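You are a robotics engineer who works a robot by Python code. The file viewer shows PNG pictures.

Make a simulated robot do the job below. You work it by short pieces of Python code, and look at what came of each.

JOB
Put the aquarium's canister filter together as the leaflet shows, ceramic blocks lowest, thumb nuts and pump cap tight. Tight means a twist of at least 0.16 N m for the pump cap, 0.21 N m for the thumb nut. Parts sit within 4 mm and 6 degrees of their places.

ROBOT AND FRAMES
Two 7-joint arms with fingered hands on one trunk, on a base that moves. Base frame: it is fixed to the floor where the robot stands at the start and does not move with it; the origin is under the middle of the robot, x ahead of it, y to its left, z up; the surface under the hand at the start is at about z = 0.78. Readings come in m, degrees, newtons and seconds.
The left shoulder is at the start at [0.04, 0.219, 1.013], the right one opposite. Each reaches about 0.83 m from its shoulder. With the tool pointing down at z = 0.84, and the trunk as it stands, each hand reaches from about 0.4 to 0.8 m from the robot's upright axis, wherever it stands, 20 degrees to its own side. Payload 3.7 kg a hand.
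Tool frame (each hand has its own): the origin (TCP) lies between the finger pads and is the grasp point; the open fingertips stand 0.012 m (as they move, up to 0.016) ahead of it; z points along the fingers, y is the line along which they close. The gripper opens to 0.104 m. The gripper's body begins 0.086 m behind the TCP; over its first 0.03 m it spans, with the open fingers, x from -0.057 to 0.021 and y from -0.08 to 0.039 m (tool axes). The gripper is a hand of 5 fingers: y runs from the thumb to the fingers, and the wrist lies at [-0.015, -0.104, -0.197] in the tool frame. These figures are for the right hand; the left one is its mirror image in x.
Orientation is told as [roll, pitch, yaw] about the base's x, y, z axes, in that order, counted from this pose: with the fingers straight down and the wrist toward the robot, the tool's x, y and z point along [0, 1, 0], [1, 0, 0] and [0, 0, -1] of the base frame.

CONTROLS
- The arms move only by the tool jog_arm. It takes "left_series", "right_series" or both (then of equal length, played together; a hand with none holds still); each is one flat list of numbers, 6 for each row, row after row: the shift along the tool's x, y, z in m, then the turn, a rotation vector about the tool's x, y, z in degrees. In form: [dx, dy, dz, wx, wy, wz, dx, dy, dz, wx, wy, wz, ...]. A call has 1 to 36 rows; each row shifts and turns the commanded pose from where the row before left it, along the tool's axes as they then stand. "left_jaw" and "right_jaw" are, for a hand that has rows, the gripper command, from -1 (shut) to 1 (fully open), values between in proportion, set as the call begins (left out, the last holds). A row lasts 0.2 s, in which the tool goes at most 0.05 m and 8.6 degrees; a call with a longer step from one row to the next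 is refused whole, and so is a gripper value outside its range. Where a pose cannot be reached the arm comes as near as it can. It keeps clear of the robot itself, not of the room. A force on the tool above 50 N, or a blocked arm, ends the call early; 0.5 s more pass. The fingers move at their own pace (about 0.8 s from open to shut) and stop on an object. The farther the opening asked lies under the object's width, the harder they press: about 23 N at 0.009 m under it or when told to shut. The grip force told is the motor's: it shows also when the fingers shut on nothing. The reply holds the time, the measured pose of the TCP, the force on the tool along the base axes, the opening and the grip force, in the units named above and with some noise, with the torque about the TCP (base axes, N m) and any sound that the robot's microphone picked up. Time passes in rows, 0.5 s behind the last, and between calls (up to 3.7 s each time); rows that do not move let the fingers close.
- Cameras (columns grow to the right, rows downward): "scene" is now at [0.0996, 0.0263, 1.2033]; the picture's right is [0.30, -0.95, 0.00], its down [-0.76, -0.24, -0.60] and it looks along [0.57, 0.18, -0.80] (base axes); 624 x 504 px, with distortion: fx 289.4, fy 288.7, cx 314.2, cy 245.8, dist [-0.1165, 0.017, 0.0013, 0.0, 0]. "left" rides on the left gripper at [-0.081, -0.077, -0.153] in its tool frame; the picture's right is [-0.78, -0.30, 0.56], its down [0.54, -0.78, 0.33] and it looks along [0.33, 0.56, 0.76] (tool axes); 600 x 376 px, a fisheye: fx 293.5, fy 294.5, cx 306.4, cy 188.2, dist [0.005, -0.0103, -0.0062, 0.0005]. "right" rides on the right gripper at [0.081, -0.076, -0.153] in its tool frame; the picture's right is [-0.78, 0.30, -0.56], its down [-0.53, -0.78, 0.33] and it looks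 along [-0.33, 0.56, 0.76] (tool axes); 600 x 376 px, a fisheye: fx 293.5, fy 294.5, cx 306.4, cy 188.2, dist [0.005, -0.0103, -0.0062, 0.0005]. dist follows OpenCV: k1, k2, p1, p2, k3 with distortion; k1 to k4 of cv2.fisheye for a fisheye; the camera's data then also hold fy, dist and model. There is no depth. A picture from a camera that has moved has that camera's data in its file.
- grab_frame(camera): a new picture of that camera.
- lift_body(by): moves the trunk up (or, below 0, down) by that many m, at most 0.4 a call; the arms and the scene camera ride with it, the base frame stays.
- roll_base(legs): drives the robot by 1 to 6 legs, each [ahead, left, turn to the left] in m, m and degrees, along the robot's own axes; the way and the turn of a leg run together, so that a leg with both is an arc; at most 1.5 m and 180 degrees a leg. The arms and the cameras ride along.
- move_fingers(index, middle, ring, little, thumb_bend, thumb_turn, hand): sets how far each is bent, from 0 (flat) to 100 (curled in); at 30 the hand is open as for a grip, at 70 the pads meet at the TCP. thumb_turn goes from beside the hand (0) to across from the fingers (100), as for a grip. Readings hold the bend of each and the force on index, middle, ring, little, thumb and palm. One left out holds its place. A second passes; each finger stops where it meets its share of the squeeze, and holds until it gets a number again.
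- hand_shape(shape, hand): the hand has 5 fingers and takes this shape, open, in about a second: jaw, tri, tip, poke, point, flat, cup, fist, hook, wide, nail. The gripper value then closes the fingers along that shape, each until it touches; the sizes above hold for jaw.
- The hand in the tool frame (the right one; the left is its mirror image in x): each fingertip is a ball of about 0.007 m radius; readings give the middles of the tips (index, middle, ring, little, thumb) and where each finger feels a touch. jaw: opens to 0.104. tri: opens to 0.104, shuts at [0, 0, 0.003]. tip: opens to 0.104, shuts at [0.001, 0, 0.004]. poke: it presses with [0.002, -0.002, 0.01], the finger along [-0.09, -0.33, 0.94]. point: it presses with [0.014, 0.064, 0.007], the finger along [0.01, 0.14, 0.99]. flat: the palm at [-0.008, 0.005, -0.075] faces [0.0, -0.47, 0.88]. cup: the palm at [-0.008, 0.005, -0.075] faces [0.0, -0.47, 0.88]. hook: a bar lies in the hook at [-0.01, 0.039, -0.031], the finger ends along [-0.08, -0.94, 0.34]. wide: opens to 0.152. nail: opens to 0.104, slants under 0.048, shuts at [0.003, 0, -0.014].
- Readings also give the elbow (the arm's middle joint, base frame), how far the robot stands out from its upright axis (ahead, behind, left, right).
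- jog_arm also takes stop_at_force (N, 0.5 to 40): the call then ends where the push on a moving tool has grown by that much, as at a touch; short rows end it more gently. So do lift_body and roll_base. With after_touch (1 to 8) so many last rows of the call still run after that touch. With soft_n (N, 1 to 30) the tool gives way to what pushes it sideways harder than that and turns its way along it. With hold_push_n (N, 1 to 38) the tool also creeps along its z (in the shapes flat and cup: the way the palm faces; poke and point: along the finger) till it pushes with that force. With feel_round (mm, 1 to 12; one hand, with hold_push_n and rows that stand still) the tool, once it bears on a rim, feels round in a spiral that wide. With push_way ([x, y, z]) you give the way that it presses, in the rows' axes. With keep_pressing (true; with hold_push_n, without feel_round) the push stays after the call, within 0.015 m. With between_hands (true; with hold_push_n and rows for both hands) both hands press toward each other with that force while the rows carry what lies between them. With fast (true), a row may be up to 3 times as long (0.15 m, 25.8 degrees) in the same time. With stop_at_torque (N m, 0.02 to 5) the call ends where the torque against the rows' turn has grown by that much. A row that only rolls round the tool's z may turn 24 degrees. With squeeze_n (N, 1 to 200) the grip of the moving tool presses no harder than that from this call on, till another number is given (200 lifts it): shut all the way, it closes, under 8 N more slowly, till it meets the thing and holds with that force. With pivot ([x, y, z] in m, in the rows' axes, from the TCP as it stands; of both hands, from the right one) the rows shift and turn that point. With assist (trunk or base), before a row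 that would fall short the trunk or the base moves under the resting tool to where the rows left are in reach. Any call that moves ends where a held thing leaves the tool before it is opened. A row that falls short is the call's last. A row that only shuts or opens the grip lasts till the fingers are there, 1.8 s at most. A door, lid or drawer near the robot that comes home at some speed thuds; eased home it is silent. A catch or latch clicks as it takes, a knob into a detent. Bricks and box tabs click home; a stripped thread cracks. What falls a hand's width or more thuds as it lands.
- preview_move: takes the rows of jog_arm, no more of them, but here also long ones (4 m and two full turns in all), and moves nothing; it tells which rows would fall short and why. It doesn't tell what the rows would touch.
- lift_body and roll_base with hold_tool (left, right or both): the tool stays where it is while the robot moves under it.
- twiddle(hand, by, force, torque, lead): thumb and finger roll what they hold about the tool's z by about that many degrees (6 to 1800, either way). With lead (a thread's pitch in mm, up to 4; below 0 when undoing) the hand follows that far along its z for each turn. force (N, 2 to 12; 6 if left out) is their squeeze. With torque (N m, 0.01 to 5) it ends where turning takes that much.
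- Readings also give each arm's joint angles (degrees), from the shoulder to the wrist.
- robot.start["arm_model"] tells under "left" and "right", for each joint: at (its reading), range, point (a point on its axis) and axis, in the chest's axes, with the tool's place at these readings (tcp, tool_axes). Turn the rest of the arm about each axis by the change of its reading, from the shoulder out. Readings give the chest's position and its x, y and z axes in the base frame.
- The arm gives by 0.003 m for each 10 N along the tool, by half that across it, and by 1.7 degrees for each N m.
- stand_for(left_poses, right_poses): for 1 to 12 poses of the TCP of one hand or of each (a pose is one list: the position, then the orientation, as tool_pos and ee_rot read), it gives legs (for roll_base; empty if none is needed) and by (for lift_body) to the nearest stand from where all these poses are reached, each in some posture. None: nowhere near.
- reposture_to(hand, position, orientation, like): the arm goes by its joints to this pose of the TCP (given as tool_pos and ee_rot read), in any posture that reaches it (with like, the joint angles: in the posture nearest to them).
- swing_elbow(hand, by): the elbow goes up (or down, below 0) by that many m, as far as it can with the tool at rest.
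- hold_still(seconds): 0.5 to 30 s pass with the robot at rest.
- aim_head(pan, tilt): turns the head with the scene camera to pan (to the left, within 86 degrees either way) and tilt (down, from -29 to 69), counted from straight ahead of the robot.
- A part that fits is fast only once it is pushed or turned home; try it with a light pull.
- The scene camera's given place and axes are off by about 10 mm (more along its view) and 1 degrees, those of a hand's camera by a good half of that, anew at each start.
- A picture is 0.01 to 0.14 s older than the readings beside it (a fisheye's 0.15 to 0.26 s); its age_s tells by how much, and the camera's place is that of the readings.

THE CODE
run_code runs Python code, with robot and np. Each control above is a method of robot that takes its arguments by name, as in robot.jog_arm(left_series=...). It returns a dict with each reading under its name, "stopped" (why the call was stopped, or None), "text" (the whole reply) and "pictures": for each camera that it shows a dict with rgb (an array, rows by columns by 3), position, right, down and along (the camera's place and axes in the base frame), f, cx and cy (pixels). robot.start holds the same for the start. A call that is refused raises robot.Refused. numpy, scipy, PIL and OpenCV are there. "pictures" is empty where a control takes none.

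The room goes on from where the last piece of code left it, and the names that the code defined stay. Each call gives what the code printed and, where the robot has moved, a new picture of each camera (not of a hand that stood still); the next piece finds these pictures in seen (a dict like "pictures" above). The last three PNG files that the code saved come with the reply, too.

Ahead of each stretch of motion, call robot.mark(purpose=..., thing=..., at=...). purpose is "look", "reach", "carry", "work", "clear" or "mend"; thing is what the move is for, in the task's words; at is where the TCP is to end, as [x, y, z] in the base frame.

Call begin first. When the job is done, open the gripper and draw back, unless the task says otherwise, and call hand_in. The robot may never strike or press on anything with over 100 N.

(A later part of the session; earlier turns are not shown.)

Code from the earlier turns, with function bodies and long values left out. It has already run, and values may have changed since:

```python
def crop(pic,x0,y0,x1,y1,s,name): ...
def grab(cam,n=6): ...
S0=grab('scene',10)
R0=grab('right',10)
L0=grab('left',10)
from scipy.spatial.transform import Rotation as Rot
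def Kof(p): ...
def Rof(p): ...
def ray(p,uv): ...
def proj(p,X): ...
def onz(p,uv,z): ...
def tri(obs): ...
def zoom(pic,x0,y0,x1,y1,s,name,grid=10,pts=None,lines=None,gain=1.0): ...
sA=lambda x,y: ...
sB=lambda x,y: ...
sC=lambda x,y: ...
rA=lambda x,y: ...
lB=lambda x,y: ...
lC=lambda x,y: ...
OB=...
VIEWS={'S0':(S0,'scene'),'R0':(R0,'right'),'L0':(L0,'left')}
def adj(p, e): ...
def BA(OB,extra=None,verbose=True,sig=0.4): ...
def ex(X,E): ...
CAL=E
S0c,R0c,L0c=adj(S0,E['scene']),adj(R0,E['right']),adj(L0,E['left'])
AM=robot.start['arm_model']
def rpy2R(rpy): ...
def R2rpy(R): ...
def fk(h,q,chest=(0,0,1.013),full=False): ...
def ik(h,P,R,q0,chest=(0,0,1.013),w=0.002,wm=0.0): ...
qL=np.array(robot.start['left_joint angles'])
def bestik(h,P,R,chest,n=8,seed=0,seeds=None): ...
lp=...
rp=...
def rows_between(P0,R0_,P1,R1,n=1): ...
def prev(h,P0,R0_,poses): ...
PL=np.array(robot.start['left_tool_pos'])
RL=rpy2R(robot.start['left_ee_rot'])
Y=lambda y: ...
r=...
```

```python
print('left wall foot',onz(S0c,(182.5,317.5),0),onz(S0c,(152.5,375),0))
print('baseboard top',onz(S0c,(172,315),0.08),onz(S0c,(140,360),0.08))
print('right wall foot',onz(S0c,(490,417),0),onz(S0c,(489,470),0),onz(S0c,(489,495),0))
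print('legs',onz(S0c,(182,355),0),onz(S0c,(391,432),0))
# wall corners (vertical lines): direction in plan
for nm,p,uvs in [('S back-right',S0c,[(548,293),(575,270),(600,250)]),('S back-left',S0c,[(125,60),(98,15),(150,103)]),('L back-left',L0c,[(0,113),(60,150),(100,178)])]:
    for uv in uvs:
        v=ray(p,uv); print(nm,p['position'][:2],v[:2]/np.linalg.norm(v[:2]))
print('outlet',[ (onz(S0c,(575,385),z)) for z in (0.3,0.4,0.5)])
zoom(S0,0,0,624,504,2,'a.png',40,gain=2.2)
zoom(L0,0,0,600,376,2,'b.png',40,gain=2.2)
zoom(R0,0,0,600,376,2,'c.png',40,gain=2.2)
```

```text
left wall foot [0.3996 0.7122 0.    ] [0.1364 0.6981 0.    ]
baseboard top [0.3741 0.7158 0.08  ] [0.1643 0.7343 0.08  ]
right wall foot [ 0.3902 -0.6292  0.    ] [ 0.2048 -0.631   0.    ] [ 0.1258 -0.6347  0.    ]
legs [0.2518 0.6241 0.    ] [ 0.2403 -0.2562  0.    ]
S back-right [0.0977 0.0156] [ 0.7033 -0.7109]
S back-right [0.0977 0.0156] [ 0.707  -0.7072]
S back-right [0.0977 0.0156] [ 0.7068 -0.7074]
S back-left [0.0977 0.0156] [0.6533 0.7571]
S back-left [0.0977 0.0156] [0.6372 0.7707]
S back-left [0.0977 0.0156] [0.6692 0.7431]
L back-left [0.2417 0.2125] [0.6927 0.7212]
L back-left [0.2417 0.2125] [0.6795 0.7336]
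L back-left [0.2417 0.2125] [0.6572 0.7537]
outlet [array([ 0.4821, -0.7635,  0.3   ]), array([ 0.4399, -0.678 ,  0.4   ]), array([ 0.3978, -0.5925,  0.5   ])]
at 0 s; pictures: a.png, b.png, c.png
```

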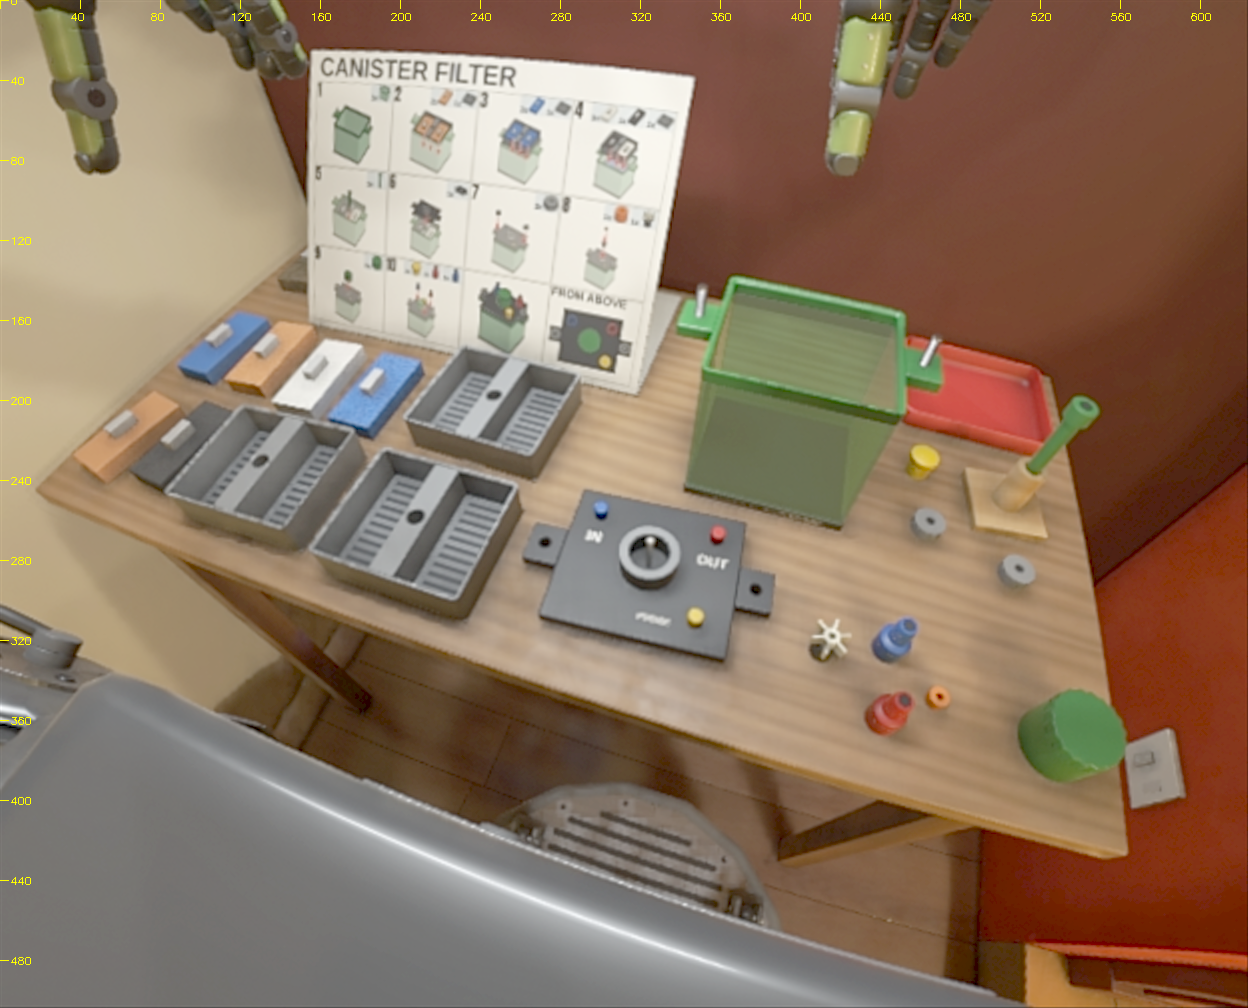

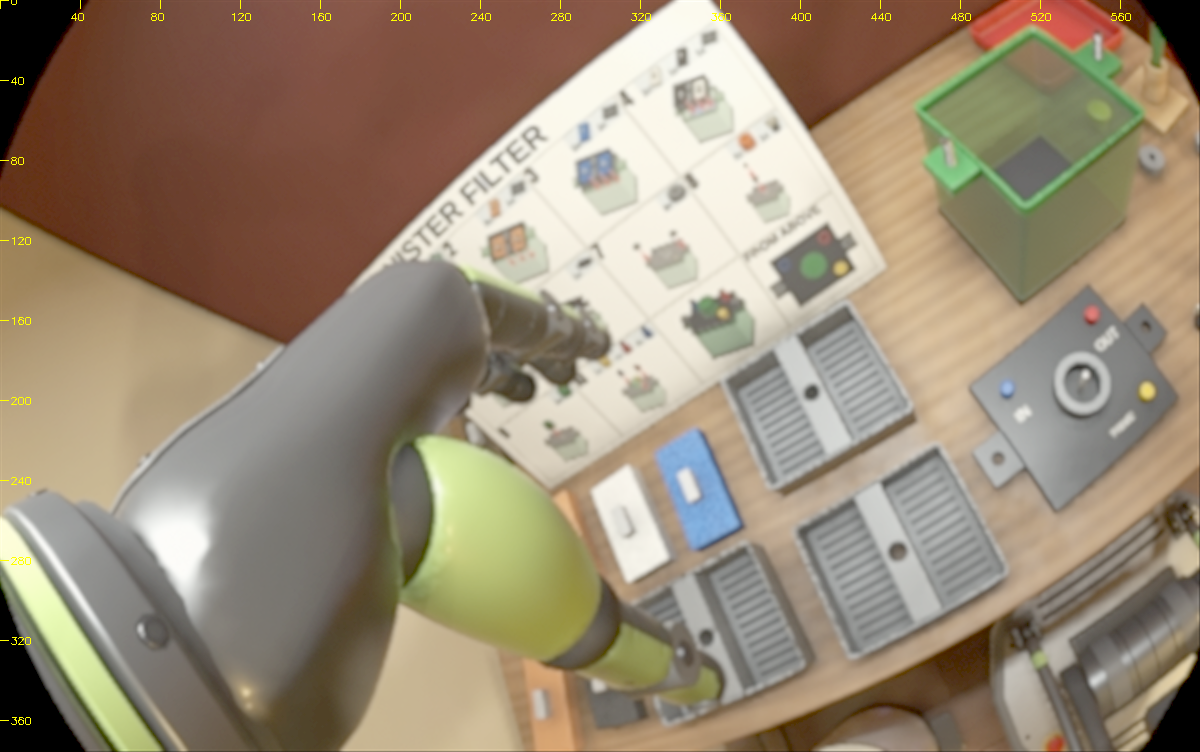

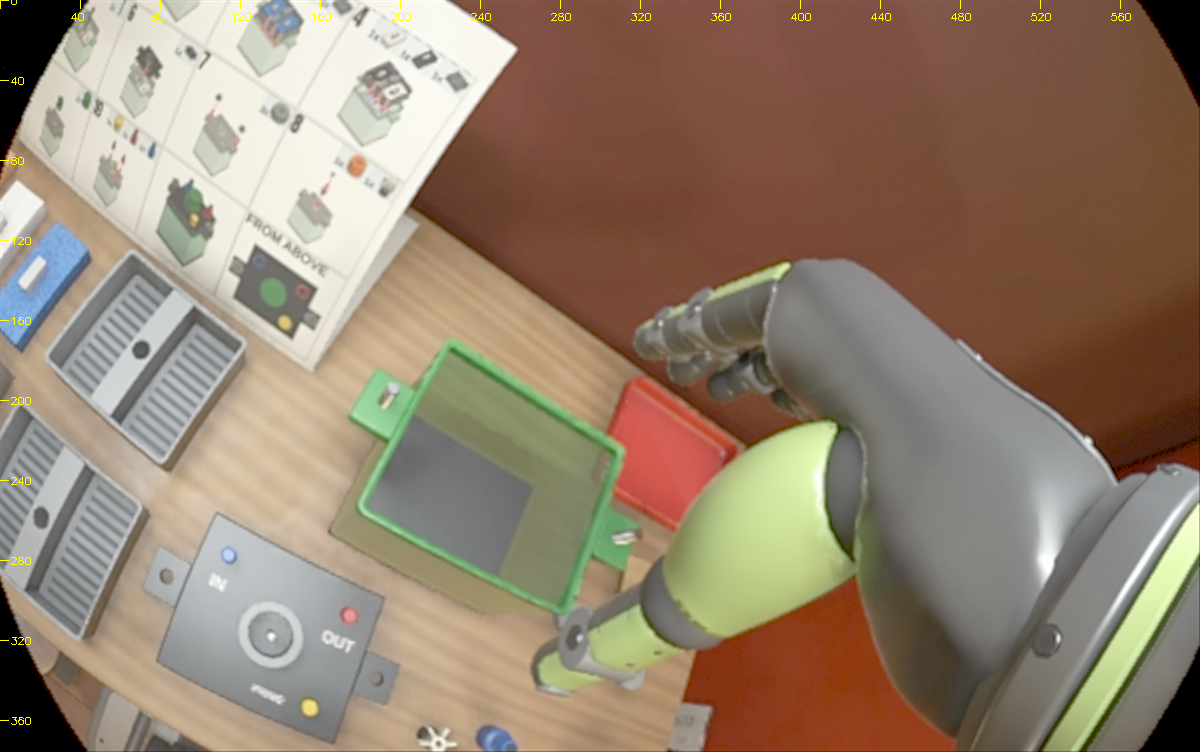

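```python
def pv(h,P,R,poses):
    r=prev(h,P,R,poses); return r['text'].split('\n'+h+' fingertips')[0]
for dz in (0,-0.1,-0.2):   # emulate trunk lift by lowering the targets
    o=np.array([0,0,dz])
    seq=[([.298,.604,.92],90),([.298,.604,.83],90),([.298,.604,.9],90),([.30,.45,.9],90),([.30,.45,.83],90),([.44,.53,.9],90),([.44,.53,.83],90),([.30,.374,.9],90),([.30,.374,.83],90),([.44,.6,.9],90),([.44,.6,.83],90),([.436,.287,.9],90),([.436,.287,.83],90),([.436,.21,.9],90),([.436,.21,.83],90)]
    print(dz,pv('left',PL,RL,[(np.array(p)+o,Y(y)) for p,y in seq]))
    q=qL.copy(); Pc=PL; Rc=RL
    for p,y in seq:
        for s in np.linspace(0,1,6)[1:]:
            Pi=Pc+(np.array(p)+o-Pc)*s; Ri=Rc@Rot.from_rotvec(s*Rot.from_matrix(Rc.T@Y(y)).as_rotvec()).as_matrix()
            q,e,m=ik('left',Pi,Ri,q,w=0.01,wm=0.05)
        Pc=np.array(p)+o; Rc=Y(y)
        if p[2]<.85: print('  ',p,q.round(0),round(e,2),round(m),fk('left',q,full=True)[2][3]-o)
```

```text
0 left hand would fall short: row 14, 15 (row 14: joint 1, 2, 6 at its end (1 is at the shoulder); short by 0.012 m and 0.0 degrees; another posture of the arm reaches the last pose; with assist the robot looks for a place from which the rows are in reach)
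   [0.298, 0.604, 0.83] [ 22. 114. -40. 113.  68. -77. 108.] 0.0 31 [0.0086 0.5117 1.1307]
   [0.3, 0.45, 0.83] [ -5. 120.  -8. 134.  76. -87. 138.] 0.0 10 [0.0738 0.4945 1.1663]
   [0.44, 0.53, 0.83] [-37. 123.  16.  96.  80. -78. 117.] 0.0 24 [0.162  0.4798 1.1458]
   [0.3, 0.374, 0.83] [-24. 127.  15. 139.  85. -89. 153.] 0.0 5 [0.1363 0.4683 1.1839]
   [0.44, 0.6, 0.83] [-36. 120.  13.  86.  79. -73. 106.] 0.0 27 [0.1511 0.4908 1.1325]
   [0.436, 0.287, 0.83] [-53. 145.  44. 110.  94. -93. 151.] 0.0 2 [0.2624 0.3892 1.1625]
   [0.436, 0.21, 0.83] [ -66.  147.   64.  109.   92. -104.  159.] 1.19 0 [0.2953 0.3753 1.1183]
-0.1 every row is in reach
   [0.298, 0.604, 0.83] [ 22. 103. -50. 110.  55. -73. 117.] 0.0 34 [0.0299 0.5299 1.1727]
   [0.3, 0.45, 0.83] [-32. 110.   2. 131.  59. -85. 148.] 0.0 13 [0.1156 0.5151 1.1967]
   [0.44, 0.53, 0.83] [-53. 125.  17.  94.  75. -68. 128.] 0.0 13 [0.2007 0.4744 1.2101]
   [0.3, 0.374, 0.83] [-50. 125.  19. 136.  68. -85. 166.] 0.0 6 [0.1974 0.4722 1.2206]
   [0.44, 0.6, 0.83] [-53. 122.  14.  83.  76. -61. 116.] 0.0 13 [0.1883 0.485  1.2005]
   [0.436, 0.287, 0.83] [-66. 147.  40. 108.  85. -84. 159.] 0.27 0 [0.2954 0.3794 1.2114]
   [0.436, 0.21, 0.83] [-66. 147.  47. 113.  87. -83. 163.] 4.01 0 [0.2956 0.378  1.2133]
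-0.2 every row is in reach
   [0.298, 0.604, 0.83] [ 23.  91. -61. 102.  43. -68. 124.] 0.0 42 [0.0536 0.5352 1.2068]
   [0.3, 0.45, 0.83] [ 26.  78. -60. 122.  37. -96. 139.] 0.0 19 [0.0847 0.5247 1.1451]
   [0.44, 0.53, 0.83] [ 49.  65. -69.  85.  40. -87. 116.] 0.0 28 [0.157  0.4985 1.122 ]
   [0.3, 0.374, 0.83] [  50.   69.  -87.  126.   40. -105.  153.] 0.0 10 [0.1438 0.5058 1.1291]
   [0.44, 0.6, 0.83] [ 55.  68. -77.  74.  45. -76. 108.] 0.0 39 [0.1542 0.5049 1.1399]
   [0.436, 0.287, 0.83] [  75.   41. -105.   99.   57. -101.  154.] 0.0 14 [0.281  0.4125 1.144 ]
   [0.436, 0.21, 0.83] [  81.   27. -114.   96.   68.  -99.  164.] 0.0 8 [0.3252 0.3478 1.1624]
at 0 s; pictures: scene
```

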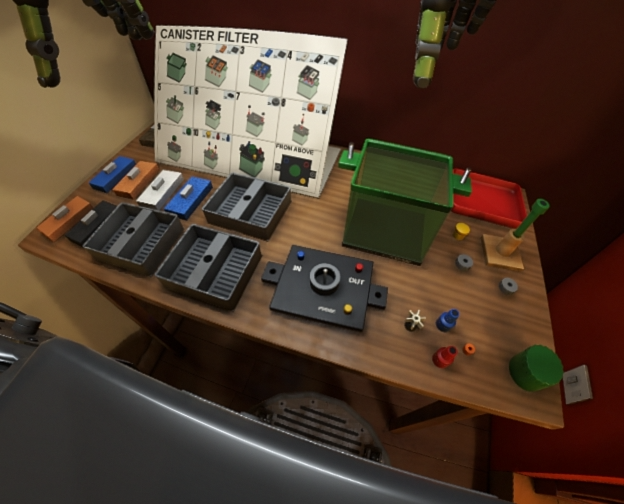

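```python
LAST={}
def show(r,h=None,extra=()):
    LAST.update({k:v for k,v in r.items() if k not in('pictures',)})
    ks=['t','stopped']
    for hh in ([h] if h else ['left','right']):
        ks+=[hh+'_'+k for k in('tool_pos','ee_rot','force','wrist_torque','gripper_width','grasp_force','finger forces','joint angles','elbow')]
    known=set(robot.start.keys())
    print(' | '.join(f"{k.split('_',1)[-1] if h else k}={r.get(k)}" for k in ks+list(extra) if k in r))
    new={k:v for k,v in r.items() if k not in known}
    if new: print('   NEW',new)
    return r
robot.mark(purpose='reach',thing='ceramic block',at=[0.298,0.604,0.83])
r=robot.lift_body(by=0.18,hold_tool='left'); show(r); print(r['text'])
r=robot.hand_shape(shape='tri',hand='left'); show(r,'left',['left_fingertips','left_bend'])
```

```text
t=3.1 | stopped=None | left_tool_pos=[0.3139, 0.2906, 1.1251] | left_ee_rot=[-0.2, 0.0, 0.1] | left_force=[-0.6, -0.3, 0.1] | left_wrist_torque=[0.07, 0.04, 0.01] | left_gripper_width=0.1038 | left_grasp_force=0.1 | left_finger forces=[0.0, 0.1, 0.0, 0.0, 0.1, 0.1] | left_joint angles=[24.0, 100.8, 9.8, 143.8, 93.5, -79.5, 55.7] | left_elbow=[0.0345, 0.529, 1.2583] | right_tool_pos=[0.4263, -0.0001, 1.2913] | right_ee_rot=[-0.1, 0.1, 0.0] | right_force=[-1.1, 1.0, -0.1] | right_wrist_torque=[0.02, -0.01, 0.03] | right_gripper_width=0.1035 | right_grasp_force=0.0 | right_finger forces=[0.0, 0.0, 0.1, 0.0, 0.1, 0.0] | right_joint angles=[122.4, 15.0, -71.3, 91.4, -94.2, 107.6, -105.0] | right_elbow=[0.2991, -0.2838, 1.3646]
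t: 3.1
left_tool_pos: [0.3139, 0.2906, 1.1251]
left_ee_rot: [-0.2, 0.0, 0.1]
left_force: [-0.6, -0.3, 0.1]
left_wrist_torque: [0.07, 0.04, 0.01]
left_gripper_width: 0.1038
left_grasp_force: 0.1
left_shape: jaw
left_bend: [30.0, 30.0, 30.0, 30.0, 30.0, 97.0]
left_finger forces: [0.0, 0.1, 0.0, 0.0, 0.1, 0.1]
left_fingertips: [[-0.0055, 0.0583, 0.0027], [0.0107, 0.0589, 0.004], [0.0277, 0.0598, -0.0002], [0.0431, 0.0573, -0.0196], [-0.0004, -0.0588, 0.0027]]
left_joint angles: [24.0, 100.8, 9.8, 143.8, 93.5, -79.5, 55.7]
left_elbow: [0.0345, 0.529, 1.2583]
right_tool_pos: [0.4263, -0.0001, 1.2913]
right_ee_rot: [-0.1, 0.1, 0.0]
right_force: [-1.1, 1.0, -0.1]
right_wrist_torque: [0.02, -0.01, 0.03]
right_gripper_width: 0.1035
right_grasp_force: 0.0
right_shape: jaw
right_bend: [30.0, 30.0, 30.0, 30.0, 30.0, 97.0]
right_finger forces: [0.0, 0.0, 0.1, 0.0, 0.1, 0.0]
right_fingertips: [[0.0061, 0.0581, 0.0024], [-0.011, 0.0595, 0.0046], [-0.0277, 0.0596, -0.0002], [-0.0432, 0.057, -0.0191], [-0.0001, -0.0596, 0.002]]
right_joint angles: [122.4, 15.0, -71.3, 91.4, -94.2, 107.6, -105.0]
right_elbow: [0.2991, -0.2838, 1.3646]
trunk travel left (down, up): [-0.43, 0.041]
robot x, y, heading: [0.0029, -0.0013, -0.0]
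stands out: [0.503, 0.323, 0.604, 0.349]
chest position: [0.0013, 0.002, 1.1911]
chest axes: [[1.0, 0.0, -0.0012], [0.0, 1.0, -0.0016], [0.0012, 0.0016, 1.0]]
head pan, tilt: [17.3, 53.2]
t=4.0 | stopped=None | tool_pos=[0.3137, 0.2907, 1.1256] | ee_rot=[-0.1, 0.0, 0.1] | force=[0.5, -0.4, 0.0] | wrist_torque=[0.0, 0.0, -0.01] | gripper_width=0.102 | grasp_force=0.1 | finger forces=[0.1, 0.0, 0.0, 0.0, 0.1, 0.0] | joint angles=[23.9, 100.9, 9.9, 143.7, 93.6, -79.5, 55.7] | elbow=[0.0349, 0.5298, 1.2583] | fingertips=[[-0.0095, 0.0581, 0.0028], [0.0091, 0.059, 0.0043], [0.0246, -0.0085, -0.0509], [0.0367, -0.0092, -0.0561], [-0.0012, -0.0593, 0.0017]] | bend=[31.0, 30.0, 92.0, 92.0, 30.0, 97.0]
at 4 s; pictures: scene, right
```

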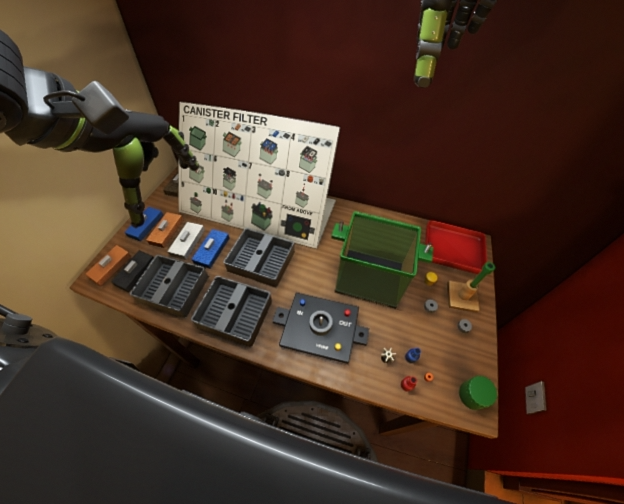

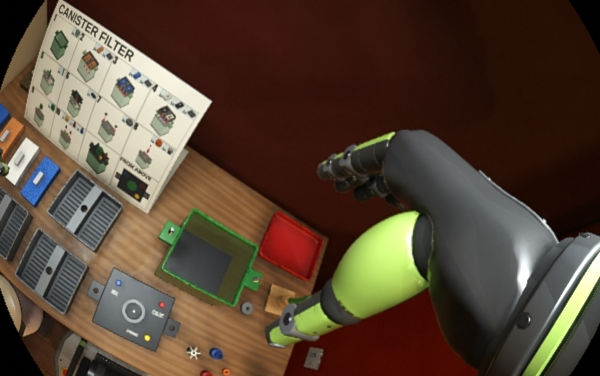

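```python
S1=grab('scene',5); R1=grab('right',5); L1=grab('left',5)
VIEWS.update(S1=(S1,'scene'),R1=(R1,'right'),L1=(L1,'left'))
PAIRS={'left':[],'right':[]}
def orth(R):
    U,_,Vt=np.linalg.svd(R); return U@Vt
def addpair(h,r,p):
    P=np.array(r[h+'_tool_pos']); R=rpy2R(r[h+'_ee_rot'])
    t=R.T@(p['position']-P); Rm=R.T@orth(Rof(p)); PAIRS[h].append((t,Rm)); return t,Rot.from_matrix(Rm).as_rotvec(degrees=True)
print(addpair('left',robot.start,L0),addpair('left',LAST,L1),addpair('right',robot.start,R0),addpair('right',LAST,R1),sep='\n')
CMD={'left':(np.array([0.3133,0.2905,1.1252]),rpy2R([-0.1,0,0.1])),'right':(np.array([0.4261,-0.0007,1.2913]),rpy2R([-0.1,0.05,0]))}
def plan(P0,R0_,wps,v=0.04,w=8.0,blend=0.03,ease=True,nmin=1):
    Ps=[np.array(P0,float)]+[np.array(p,float) for p,_ in wps]; Rs=[R0_]+[r for _,r in wps]
    def at(u):
        i=min(int(u),len(Ps)-2); s=u-i
        return Ps[i]+(Ps[i+1]-Ps[i])*s, Rs[i]@Rot.from_rotvec(s*Rot.from_matrix(Rs[i].T@Rs[i+1]).as_rotvec()).as_matrix()
    n=len(Ps)-1; L=[np.linalg.norm(Ps[i+1]-Ps[i]) for i in range(n)]
    U=np.linspace(0,n,80*n+1); dense=[]
    for u in U:
        p,r=at(u); k=int(round(u))
        if 0<k<n and blend>0 and L[k-1]>1e-6 and L[k]>1e-6:
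            a=min(blend/L[k-1],.45); b=min(blend/L[k],.45)
            if k-a<u<k+b:
                s=(u-(k-a))/a*.5 if u<k else .5+(u-k)/b*.5
                p=(1-s)**2*at(k-a)[0]+2*s*(1-s)*Ps[k]+s*s*at(k+b)[0]
        dense.append((p,r))
    c=[0]
    for (p,r),(p2,r2) in zip(dense[:-1],dense[1:]):
        c.append(c[-1]+max(np.linalg.norm(p2-p)/v,np.degrees(Rot.from_matrix(r.T@r2).magnitude())/w,1e-9))
    c=np.array(c); T=c[-1]
    N=max(nmin,int(np.ceil(T+(1.5 if ease and T>0.5 else 0))))
    wts=np.ones(N)
    if ease and N>=5: wts[0]=wts[-1]=.45; wts[1]=wts[-2]=.85
    elif ease and N>=3: wts[0]=wts[-1]=.6
    s=np.cumsum(wts)/wts.sum()*T; out=[]
    for x in s:
        j=min(np.searchsorted(c,x-1e-12),len(c)-1); j=max(j,1); f=np.clip((x-c[j-1])/(c[j]-c[j-1]),0,1)
        p=dense[j-1][0]*(1-f)+dense[j][0]*f
        r=dense[j-1][1]@Rot.from_rotvec(f*Rot.from_matrix(dense[j-1][1].T@dense[j][1]).as_rotvec()).as_matrix()
        out.append((p,r))
    out[-1]=(Ps[-1],Rs[-1]); return out
def torows(P,R,poses):
    rows=[]
    for p,r in poses:
        rows+=list(R.T@(p-P))+list(Rot.from_matrix(R.T@r).as_rotvec(degrees=True)); P,R=p,r
    return [float(x) for x in rows]
def jawv(wd): return float(np.clip(wd/0.052-1,-1,1))
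def meas(h,r=None):
    r=r or LAST; return np.array(r[h+'_tool_pos']),rpy2R(r[h+'_ee_rot'])
def go(h,wps,width=None,v=0.04,w=8.0,blend=0.03,tail=0,ease=True,check=True,nmin=1,**kw):
    P,R=CMD[h]; poses=plan(P,R,wps,v,w,blend,ease,nmin); poses+=[poses[-1]]*tail
    for i in range(0,len(poses),36):
        ch=poses[i:i+36]; rows=torows(P,R,ch)
        if check:
            t=robot.preview_move(**{h+'_series':rows})['text']
            if not t.startswith('every row'): print('PREVIEW:',t); return None
        a={h+'_series':rows}; a.update(kw)
        if width is not None: a[h+'_jaw']=jawv(width)
        r=robot.jog_arm(**a); P,R=ch[-1]
        if r['stopped']: break
    CMD[h]=(P.copy(),R.copy()) if not r['stopped'] else meas(h,r)
    show(r,h); m=meas(h,r); print('   meas-cmd mm',((m[0]-P)*1000).round(1),'deg',Rot.from_matrix(m[1]@R.T).as_rotvec(degrees=True).round(2),'rows',len(poses))
    if h in r['pictures']: addpair(h,r,r['pictures'][h])
    return r
def snap(name,cam,n=4):
    p=grab(cam,n); VIEWS[name]=(p,cam); return adj(p,CAL[cam])
robot.mark(purpose='reach',thing='ceramic block',at=[0.298,0.604,0.90])
r=go('left',[([0.298,0.598,0.93],Y(90)),([0.298,0.600,0.90],Y(90))],width=0.036)
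print(r['text']); print(PAIRS['left'][-1][0])
L2=snap('L2','left'); S2=snap('S2','scene')
```

```text
(array([-0.0823, -0.0774, -0.1549]), array([ -38.7122,  -38.3094, -143.5884]))
(array([-0.0812, -0.0771, -0.1539]), array([ -38.6017,  -38.3635, -143.6912]))
(array([ 0.0816, -0.0772, -0.1524]), array([-38.521 ,  38.4696, 143.6514]))
(array([ 0.0797, -0.0771, -0.1506]), array([-38.6661,  38.5917, 143.6254]))
PREVIEW: left hand would fall short: row 2 (row 2: joint 4 at its end (1 is at the shoulder); short by 0.026 m and 7.0 degrees; another posture of the arm reaches the last pose; with assist the robot looks for a place from which the rows are in reach)
left fingertips at the last pose, as now bent (base frame): [[0.306, 0.657, 0.899], [0.288, 0.658, 0.898], [0.272, 0.591, 0.952], [0.26, 0.59, 0.958], [0.297, 0.539, 0.9]]
Traceback (most recent call last):
  File "code14", line 69, in <module>
    print(r['text']); print(PAIRS['left'][-1][0])
          ~^^^^^^^^
TypeError: 'NoneType' object is not subscriptable
at 4 s; pictures: scene
```

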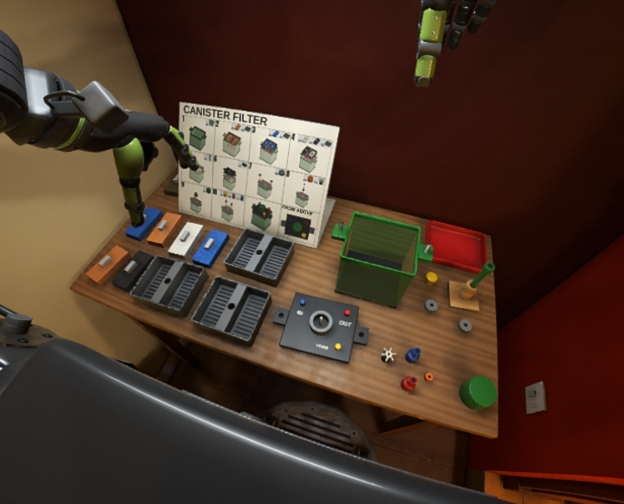

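```python
def snap(name,cam,n=4):
    p=grab(cam,n); VIEWS[name]=(p,cam); return adj(p,CAL[cam])
r=go('left',[([0.365,0.43,1.05],Y(25)),([0.298,0.598,0.93],Y(88)),([0.298,0.600,0.90],Y(90))],width=0.036,blend=0.08)
if r:
    print(r['text']); print(PAIRS['left'][-1][0])
    L2=snap('L2','left'); S2=snap('S2','scene')
```

```text
t=8.3 | stopped=None | tool_pos=[0.2994, 0.601, 0.9015] | ee_rot=[0.2, 0.0, 89.8] | force=[-0.5, -0.3, 0.3] | wrist_torque=[-0.01, 0.0, 0.01] | gripper_width=0.0354 | grasp_force=0.1 | finger forces=[0.0, 0.0, 0.0, 0.1, 0.0, 0.1] | joint angles=[31.4, 101.1, -58.1, 111.1, 52.4, -75.4, 116.9] | elbow=[0.0263, 0.5324, 1.2371]
   NEW {"left joints allow a turn about the tool's z of": [360.0, -90.0]}
   meas-cmd mm [1.4 1.  1.5] deg [ 0.   0.2 -0.2] rows 15
t: 8.3
left_tool_pos: [0.2994, 0.601, 0.9015]
left_ee_rot: [0.2, 0.0, 89.8]
left_force: [-0.5, -0.3, 0.3]
left_wrist_torque: [-0.01, 0.0, 0.01]
left_gripper_width: 0.0354
left_grasp_force: 0.1
left_shape: tri
left_bend: [56.0, 56.0, 95.0, 96.0, 56.0, 100.0]
left_finger forces: [0.0, 0.0, 0.0, 0.1, 0.0, 0.1]
left_fingertips: [[-0.0093, 0.0254, 0.0046], [0.0089, 0.0243, 0.0037], [0.0251, -0.0062, -0.0543], [0.0362, -0.0089, -0.0616], [0.0003, -0.0257, 0.0028]]
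left_joint angles: [31.4, 101.1, -58.1, 111.1, 52.4, -75.4, 116.9]
left_elbow: [0.0263, 0.5324, 1.2371]
right_tool_pos: [0.4262, -0.0001, 1.2918]
right_ee_rot: [-0.1, 0.1, 0.0]
right_force: [0.5, -0.4, -0.3]
right_wrist_torque: [-0.01, 0.02, 0.02]
right_gripper_width: 0.1035
right_grasp_force: 0.0
right_shape: jaw
right_bend: [30.0, 30.0, 30.0, 30.0, 30.0, 97.0]
right_finger forces: [0.0, 0.0, 0.0, 0.0, 0.0, 0.1]
right_fingertips: [[0.0061, 0.0581, 0.0024], [-0.011, 0.0595, 0.0046], [-0.0277, 0.0596, -0.0002], [-0.0432, 0.057, -0.0191], [-0.0001, -0.0596, 0.002]]
right_joint angles: [122.2, 15.2, -71.4, 91.8, -94.3, 107.4, -104.8]
right_elbow: [0.2986, -0.2846, 1.3666]
left joints allow a turn about the tool's z of: [360.0, -90.0]
trunk travel left (down, up): [-0.43, 0.041]
robot x, y, heading: [0.0029, -0.0013, -0.0]
stands out: [0.502, 0.322, 0.663, 0.349]
chest position: [0.0015, 0.0031, 1.1941]
chest axes: [[1.0, 0.0, -0.0012], [0.0, 1.0, -0.0021], [0.0012, 0.0021, 1.0]]
head pan, tilt: [17.3, 53.2]
[-0.0812 -0.0771 -0.1539]
at 8 s; pictures: scene, left
```

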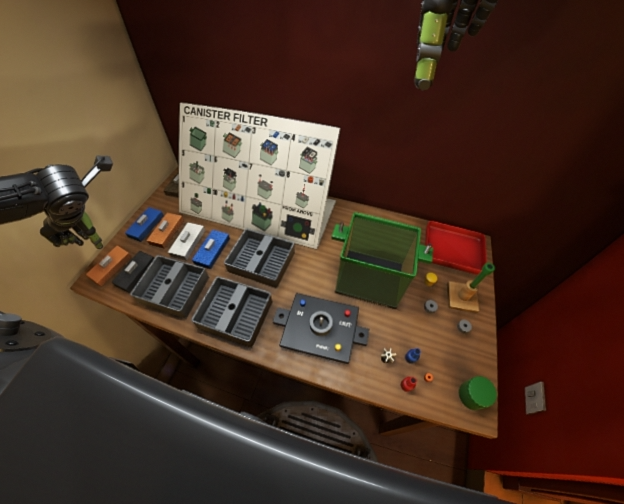

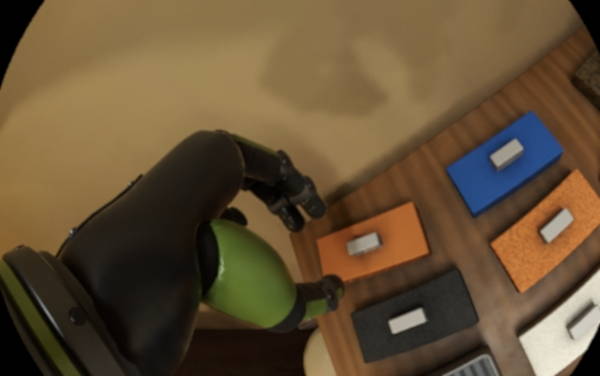

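```python
print(r['pictures'].keys(), addpair('left',LAST,VIEWS['L2'][0]))
print(VIEWS['L2'][0]['position'],seen['left']['position'], CMD['left'][0]+CMD['left'][1]@np.array([-.081,-.077,-.153]))
zoom(L2,270,170,500,376,6,'a.png',20,gain=1.5)
zoom(L2,430,90,600,376,4.5,'b.png',20,gain=1.3)
zoom(S0,20,145,220,260,7,'c.png',20,gain=1.3)
```

```text
dict_keys([]) (array([-0.0816, -0.0769, -0.1546]), array([ -38.5666,  -38.3953, -143.6307]))
[0.3813 0.5238 1.0558] [0.3813 0.5238 1.0558] [0.379 0.523 1.053]
at 8 s; pictures: a.png, b.png, c.png
```

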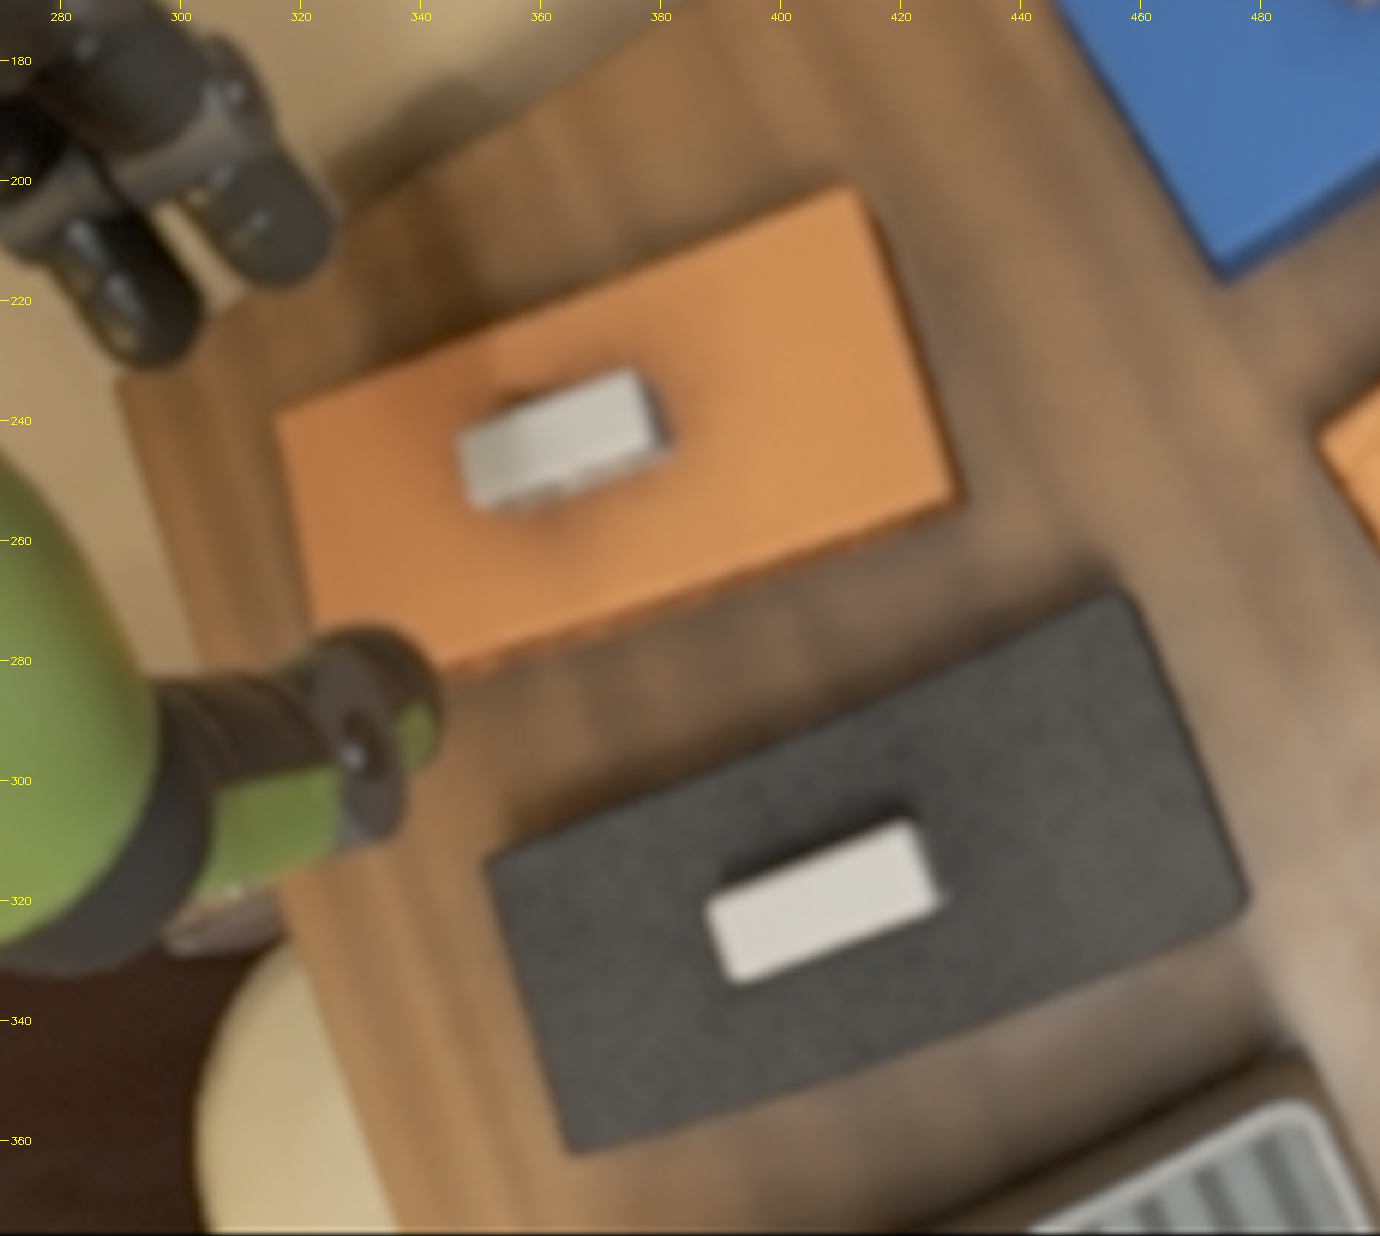

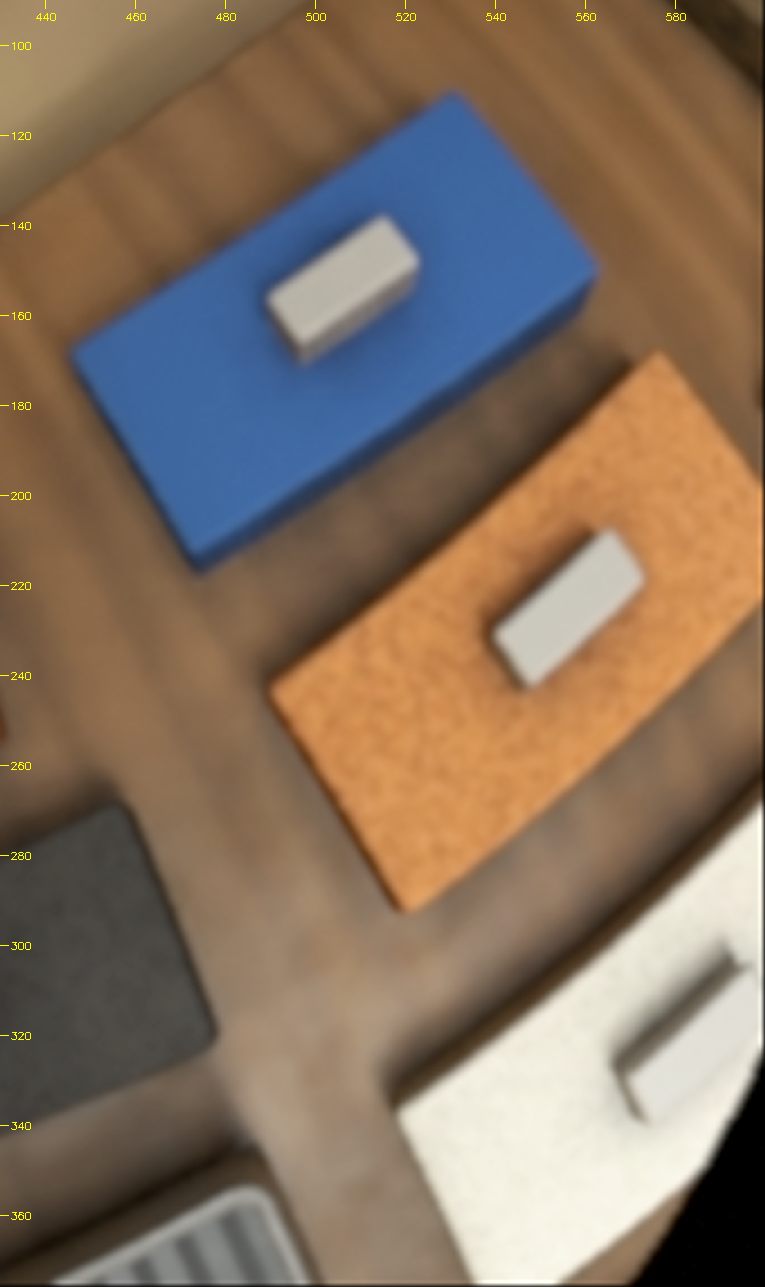

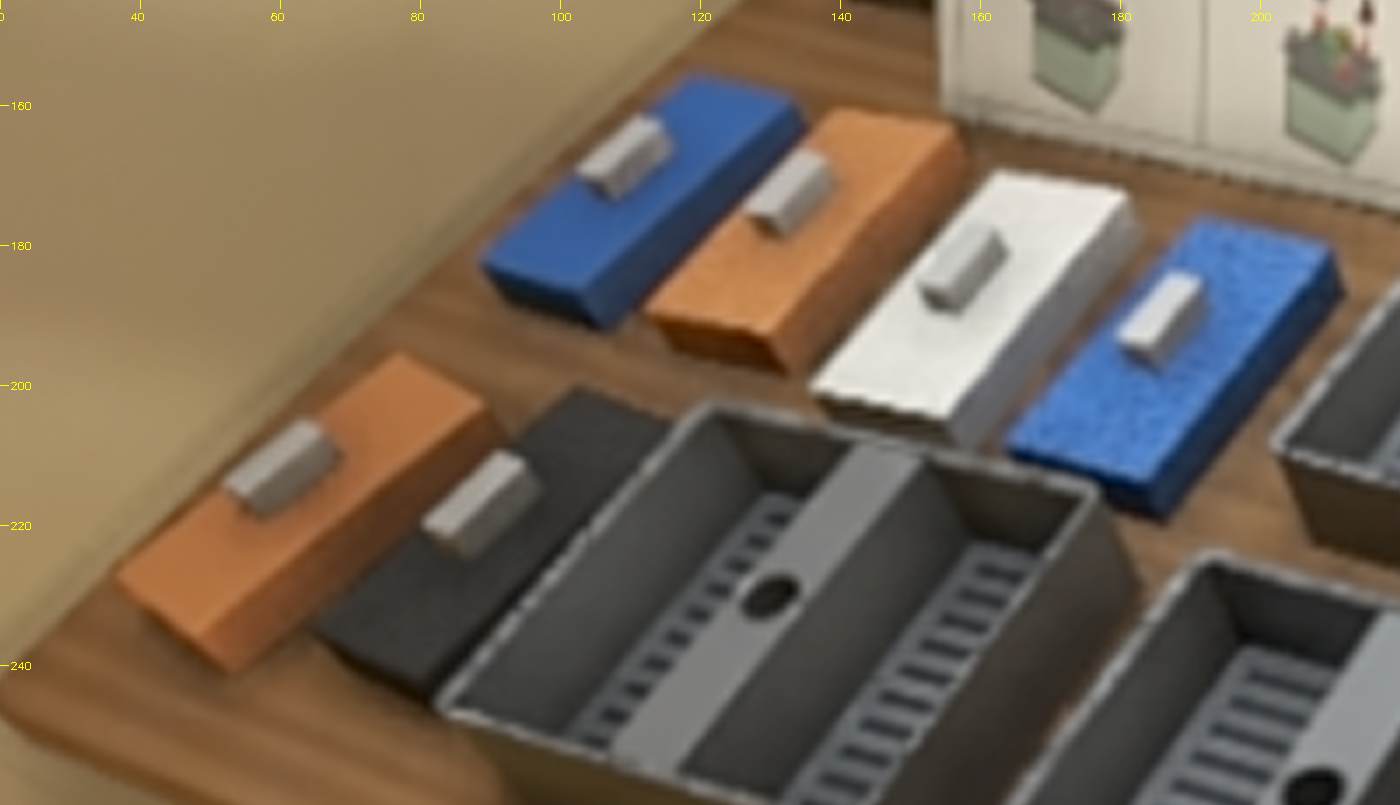

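```python
a2=lambda x,y:(270+x/6,170+y/6); b2=lambda x,y:(430+x/4.5,90+y/4.5); s2=lambda x,y:(20+x/7,145+y/7)
OB.update({
'O2fl':dict(L2=a2(851,183),S0=s2(400,351)),'O2fr':dict(L2=a2(957,492),S0=s2(485,403)),'O2nl':dict(L2=a2(274,414),S0=s2(116,577)),
'kfl':dict(L2=a2(1122,587),S0=s2(577,386)),'knl':dict(L2=a2(484,860),S0=s2(313,630)),
'B2nl':dict(L2=b2(69,351),S0=s2(480,264)),'B2fl':dict(L2=b2(454,88),S0=s2(692,73)),'B2fr':dict(L2=b2(598,266),S0=s2(793,96)),'B2nr':dict(L2=b2(197,558),S0=s2(582,296)),
'O1nl':dict(L2=b2(268,687),S0=s2(645,313)),'O1fl':dict(L2=b2(659,349),S0=s2(835,108)),'O1nr':dict(L2=b2(405,914),S0=s2(775,337)),
'Wnl':dict(L2=b2(396,1111),S0=s2(810,389),L0=lB(256,645)),
'Cfl':dict(L2=a2(1305,1100),S0=s2(707,400)),
'hO2':dict(L2=a2(555,438),S0=s2(274,456),L0=lB(79,886)),'hK':dict(L2=a2(823,903),S0=s2(473,491)),'hB2':dict(L2=b2(342,279),S0=s2(620,146)),'hO1':dict(L2=b2(569,607),S0=s2(787,183)),
'tnl':dict(L2=a2(113,380),S0=sA(15,497)),
})
MOUNT={}
for h in('left','right'):
    MOUNT[h]=(np.mean([t for t,_ in PAIRS[h]],0),Rot.from_matrix([R for _,R in PAIRS[h]]).mean().as_matrix()); print(MOUNT[h])
MOUNT['left']=(np.array([-0.0812,-0.077,-0.1534]),MOUNT['left'][1]); MOUNT['right']=(np.array([0.0808,-0.0764,-0.1526]),MOUNT['right'][1])
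def toolcam(h,e=None):
    p=dict(L0 if h=='left' else R0); p['position']=MOUNT[h][0]; p['right'],p['down'],p['along']=MOUNT[h][1].T
    return adj(p,CAL[h] if e is None else e)
def toolpose(h,p):
    # tool pose from the raw (unadjusted) picture pose
    R=orth(Rof(p))@MOUNT[h][1].T; return p['position']-R@MOUNT[h][0],R
def ex(X,E):
    r=[]
    for grp in (['Ah','Bh','Ch'],['Afl','Afr','Anr','Anl','Bfl','Bfr','Bnr','Bnl','Cfr','Cnr','Cnl','Cfl'],['earL','earR','Hfl','Hfr','Hnr','Hnl'],['Kfl','Kfr','Knr','Knl'],['stLt','stRt'],['stLb','stRb'],['Kbnl','leaf','tnl'],['O2fl','O2fr','O2nl','kfl','knl','B2nl','B2fl','B2fr','B2nr','O1nl','O1fl','O1nr','Wnl'],['hO2','hK','hB2','hO1','hB1']):
        z=np.array([X[n][2] for n in grp]); r+=list((z-z.mean())/0.0007)
    return r
E,X=BA(OB,ex,verbose=False)
for c in E: print(c,E[c][:3]*1000,np.degrees(E[c][3:]))
for n in list(OB)[-19:]+['Ah','Bh','Ch','Kfl','Knr','ring','leaf']: print(n,X[n],{v:tuple(np.round(proj(adj(VIEWS[v][0],E[VIEWS[v][1]]),X[n])-uv,1).tolist()) for v,uv in OB[n].items()})
CAL=E
tips=np.array(LAST['left_fingertips']); tc=toolcam('left'); print(proj(tc,tips), a2(280,235),a2(150,315))
def circ(c,r,n=32,axis=None):
    t=np.linspace(0,2*np.pi,n+1); c=np.array(c,float)
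    if axis is None: u,v=np.eye(3)[:2]
    else:
        a=np.array(axis,float); a/=np.linalg.norm(a); u=np.cross(a,[1,0,0] if abs(a[0])<.9 else [0,1,0]); u/=np.linalg.norm(u); v=np.cross(a,u)
    return c+r*(np.outer(np.cos(t),u)+np.outer(np.sin(t),v))
def balls(cam,tips,r=0.007): return [proj(cam,circ(t,r,axis=t-cam['position'])) for t in tips]
zoom(L2,250,160,400,330,7,'a.png',20,gain=1.8,lines=balls(tc,tips[[0,1,4]]))
```

```text
(array([-0.0817, -0.0772, -0.1544]), array([[-0.7759,  0.5347,  0.3348],
       [-0.2967, -0.7776,  0.5544],
       [ 0.5568,  0.3309,  0.7619]]))
(array([ 0.0807, -0.0771, -0.1515]), array([[-0.7764, -0.5345, -0.3339],
       [ 0.2956, -0.7768,  0.5561],
       [-0.5566,  0.333 ,  0.7611]]))
scene [10.3777  2.1274 -9.6462] [-0.1063  0.4352 -0.5638]
right [-2.6905  1.3137 -1.4293] [ 0.0896 -0.3596 -0.0034]
left [-6.2007 -1.2332  9.5074] [ 0.0244 -0.0293  0.608 ]
O2fl [0.3563 0.6341 0.8053] {'L2': (-0.0, -0.1), 'S0': (0.2, 0.3)}
O2fr [0.3477 0.5856 0.8051] {'L2': (-0.2, -0.0), 'S0': (0.6, -0.1)}
O2nl [0.2542 0.6538 0.8052] {'L2': (0.3, 0.0), 'S0': (-0.5, 0.2)}
kfl [0.362  0.5617 0.8049] {'L2': (-0.0, 0.0), 'S0': (0.0, -0.1)}
knl [0.26   0.5702 0.805 ] {'L2': (-0.0, -0.0), 'S0': (0.1, -0.0)}
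B2nl [0.398  0.642  0.8047] {'L2': (0.1, 0.1), 'S0': (-0.4, -0.1)}
B2fl [0.5008 0.638  0.8053] {'L2': (-0.1, -0.1), 'S0': (0.3, 0.2)}
B2fr [0.4989 0.5899 0.8053] {'L2': (0.0, -0.1), 'S0': (0.1, 0.3)}
B2nr [0.3963 0.5925 0.8047] {'L2': (-0.1, 0.1), 'S0': (0.0, -0.4)}
O1nl [0.3954 0.5647 0.8047] {'L2': (0.0, 0.1), 'S0': (-0.2, -0.2)}
O1fl [0.4984 0.5695 0.8053] {'L2': (-0.2, -0.0), 'S0': (0.4, 0.0)}
O1nr [0.398  0.5156 0.8043] {'L2': (0.3, 0.1), 'S0': (-1.0, -0.1)}
Wnl [0.3819 0.4853 0.8051] {'L2': (0.1, -0.0), 'S0': (-0.1, 0.1), 'L0': (0.0, 0.0)}
Cfl [0.3563 0.4898 0.8246] {'L2': (-0.2, -0.0), 'S0': (0.4, -0.1)}
hO2 [0.3016 0.6194 0.8188] {'L2': (-0.0, -0.1), 'S0': (0.3, -0.1), 'L0': (0.0, 0.4)}
hK [0.3094 0.542  0.819 ] {'L2': (-0.1, -0.1), 'S0': (0.4, 0.1)}
hB2 [0.4481 0.6156 0.8186] {'L2': (0.1, -0.0), 'S0': (-0.2, 0.1)}
hO1 [0.4478 0.5427 0.8184] {'L2': (0.1, 0.0), 'S0': (-0.4, 0.0)}
tnl [0.2141 0.6881 0.7862] {'L2': (-0.1, 0.1), 'S0': (-0.1, -0.4)}
Ah [0.4421 0.2532 0.8244] {'S0': (0.1, -0.3), 'R0': (0.2, 0.0), 'L0': (0.1, 0.4)}
Bh [0.2933 0.2529 0.8245] {'S0': (0.1, -0.1), 'R0': (0.3, -0.1), 'L0': (-0.0, 0.3)}
Ch [0.3023 0.4219 0.8244] {'S0': (0.2, -0.1), 'L0': (-0.0, 0.2)}
Kfl [0.5335 0.0545 0.9348] {'S0': (0.8, 0.2), 'R0': (-0.4, -0.0), 'L0': (-0.3, 0.0)}
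Knr [ 0.416  -0.0856  0.9342] {'S0': (-1.1, 0.2), 'R0': (0.5, 0.3), 'L0': (0.0, -0.5)}
ring [0.321  0.0628 0.8227] {'S0': (-0.0, -0.1), 'R0': (0.1, -0.0), 'L0': (0.0, 0.1)}
leaf [0.5214 0.1327 0.7867] {'S0': (-0.1, 0.0), 'R0': (0.1, 0.0)}
[[318.989  207.1067]
 [297.5636 222.1716]
 [223.6591 260.6019]
 [200.3726 271.9011]
 [332.7099 285.0655]] (316.6666666666667, 209.16666666666666) (295.0, 222.5)
at 8 s; pictures: a.png
```

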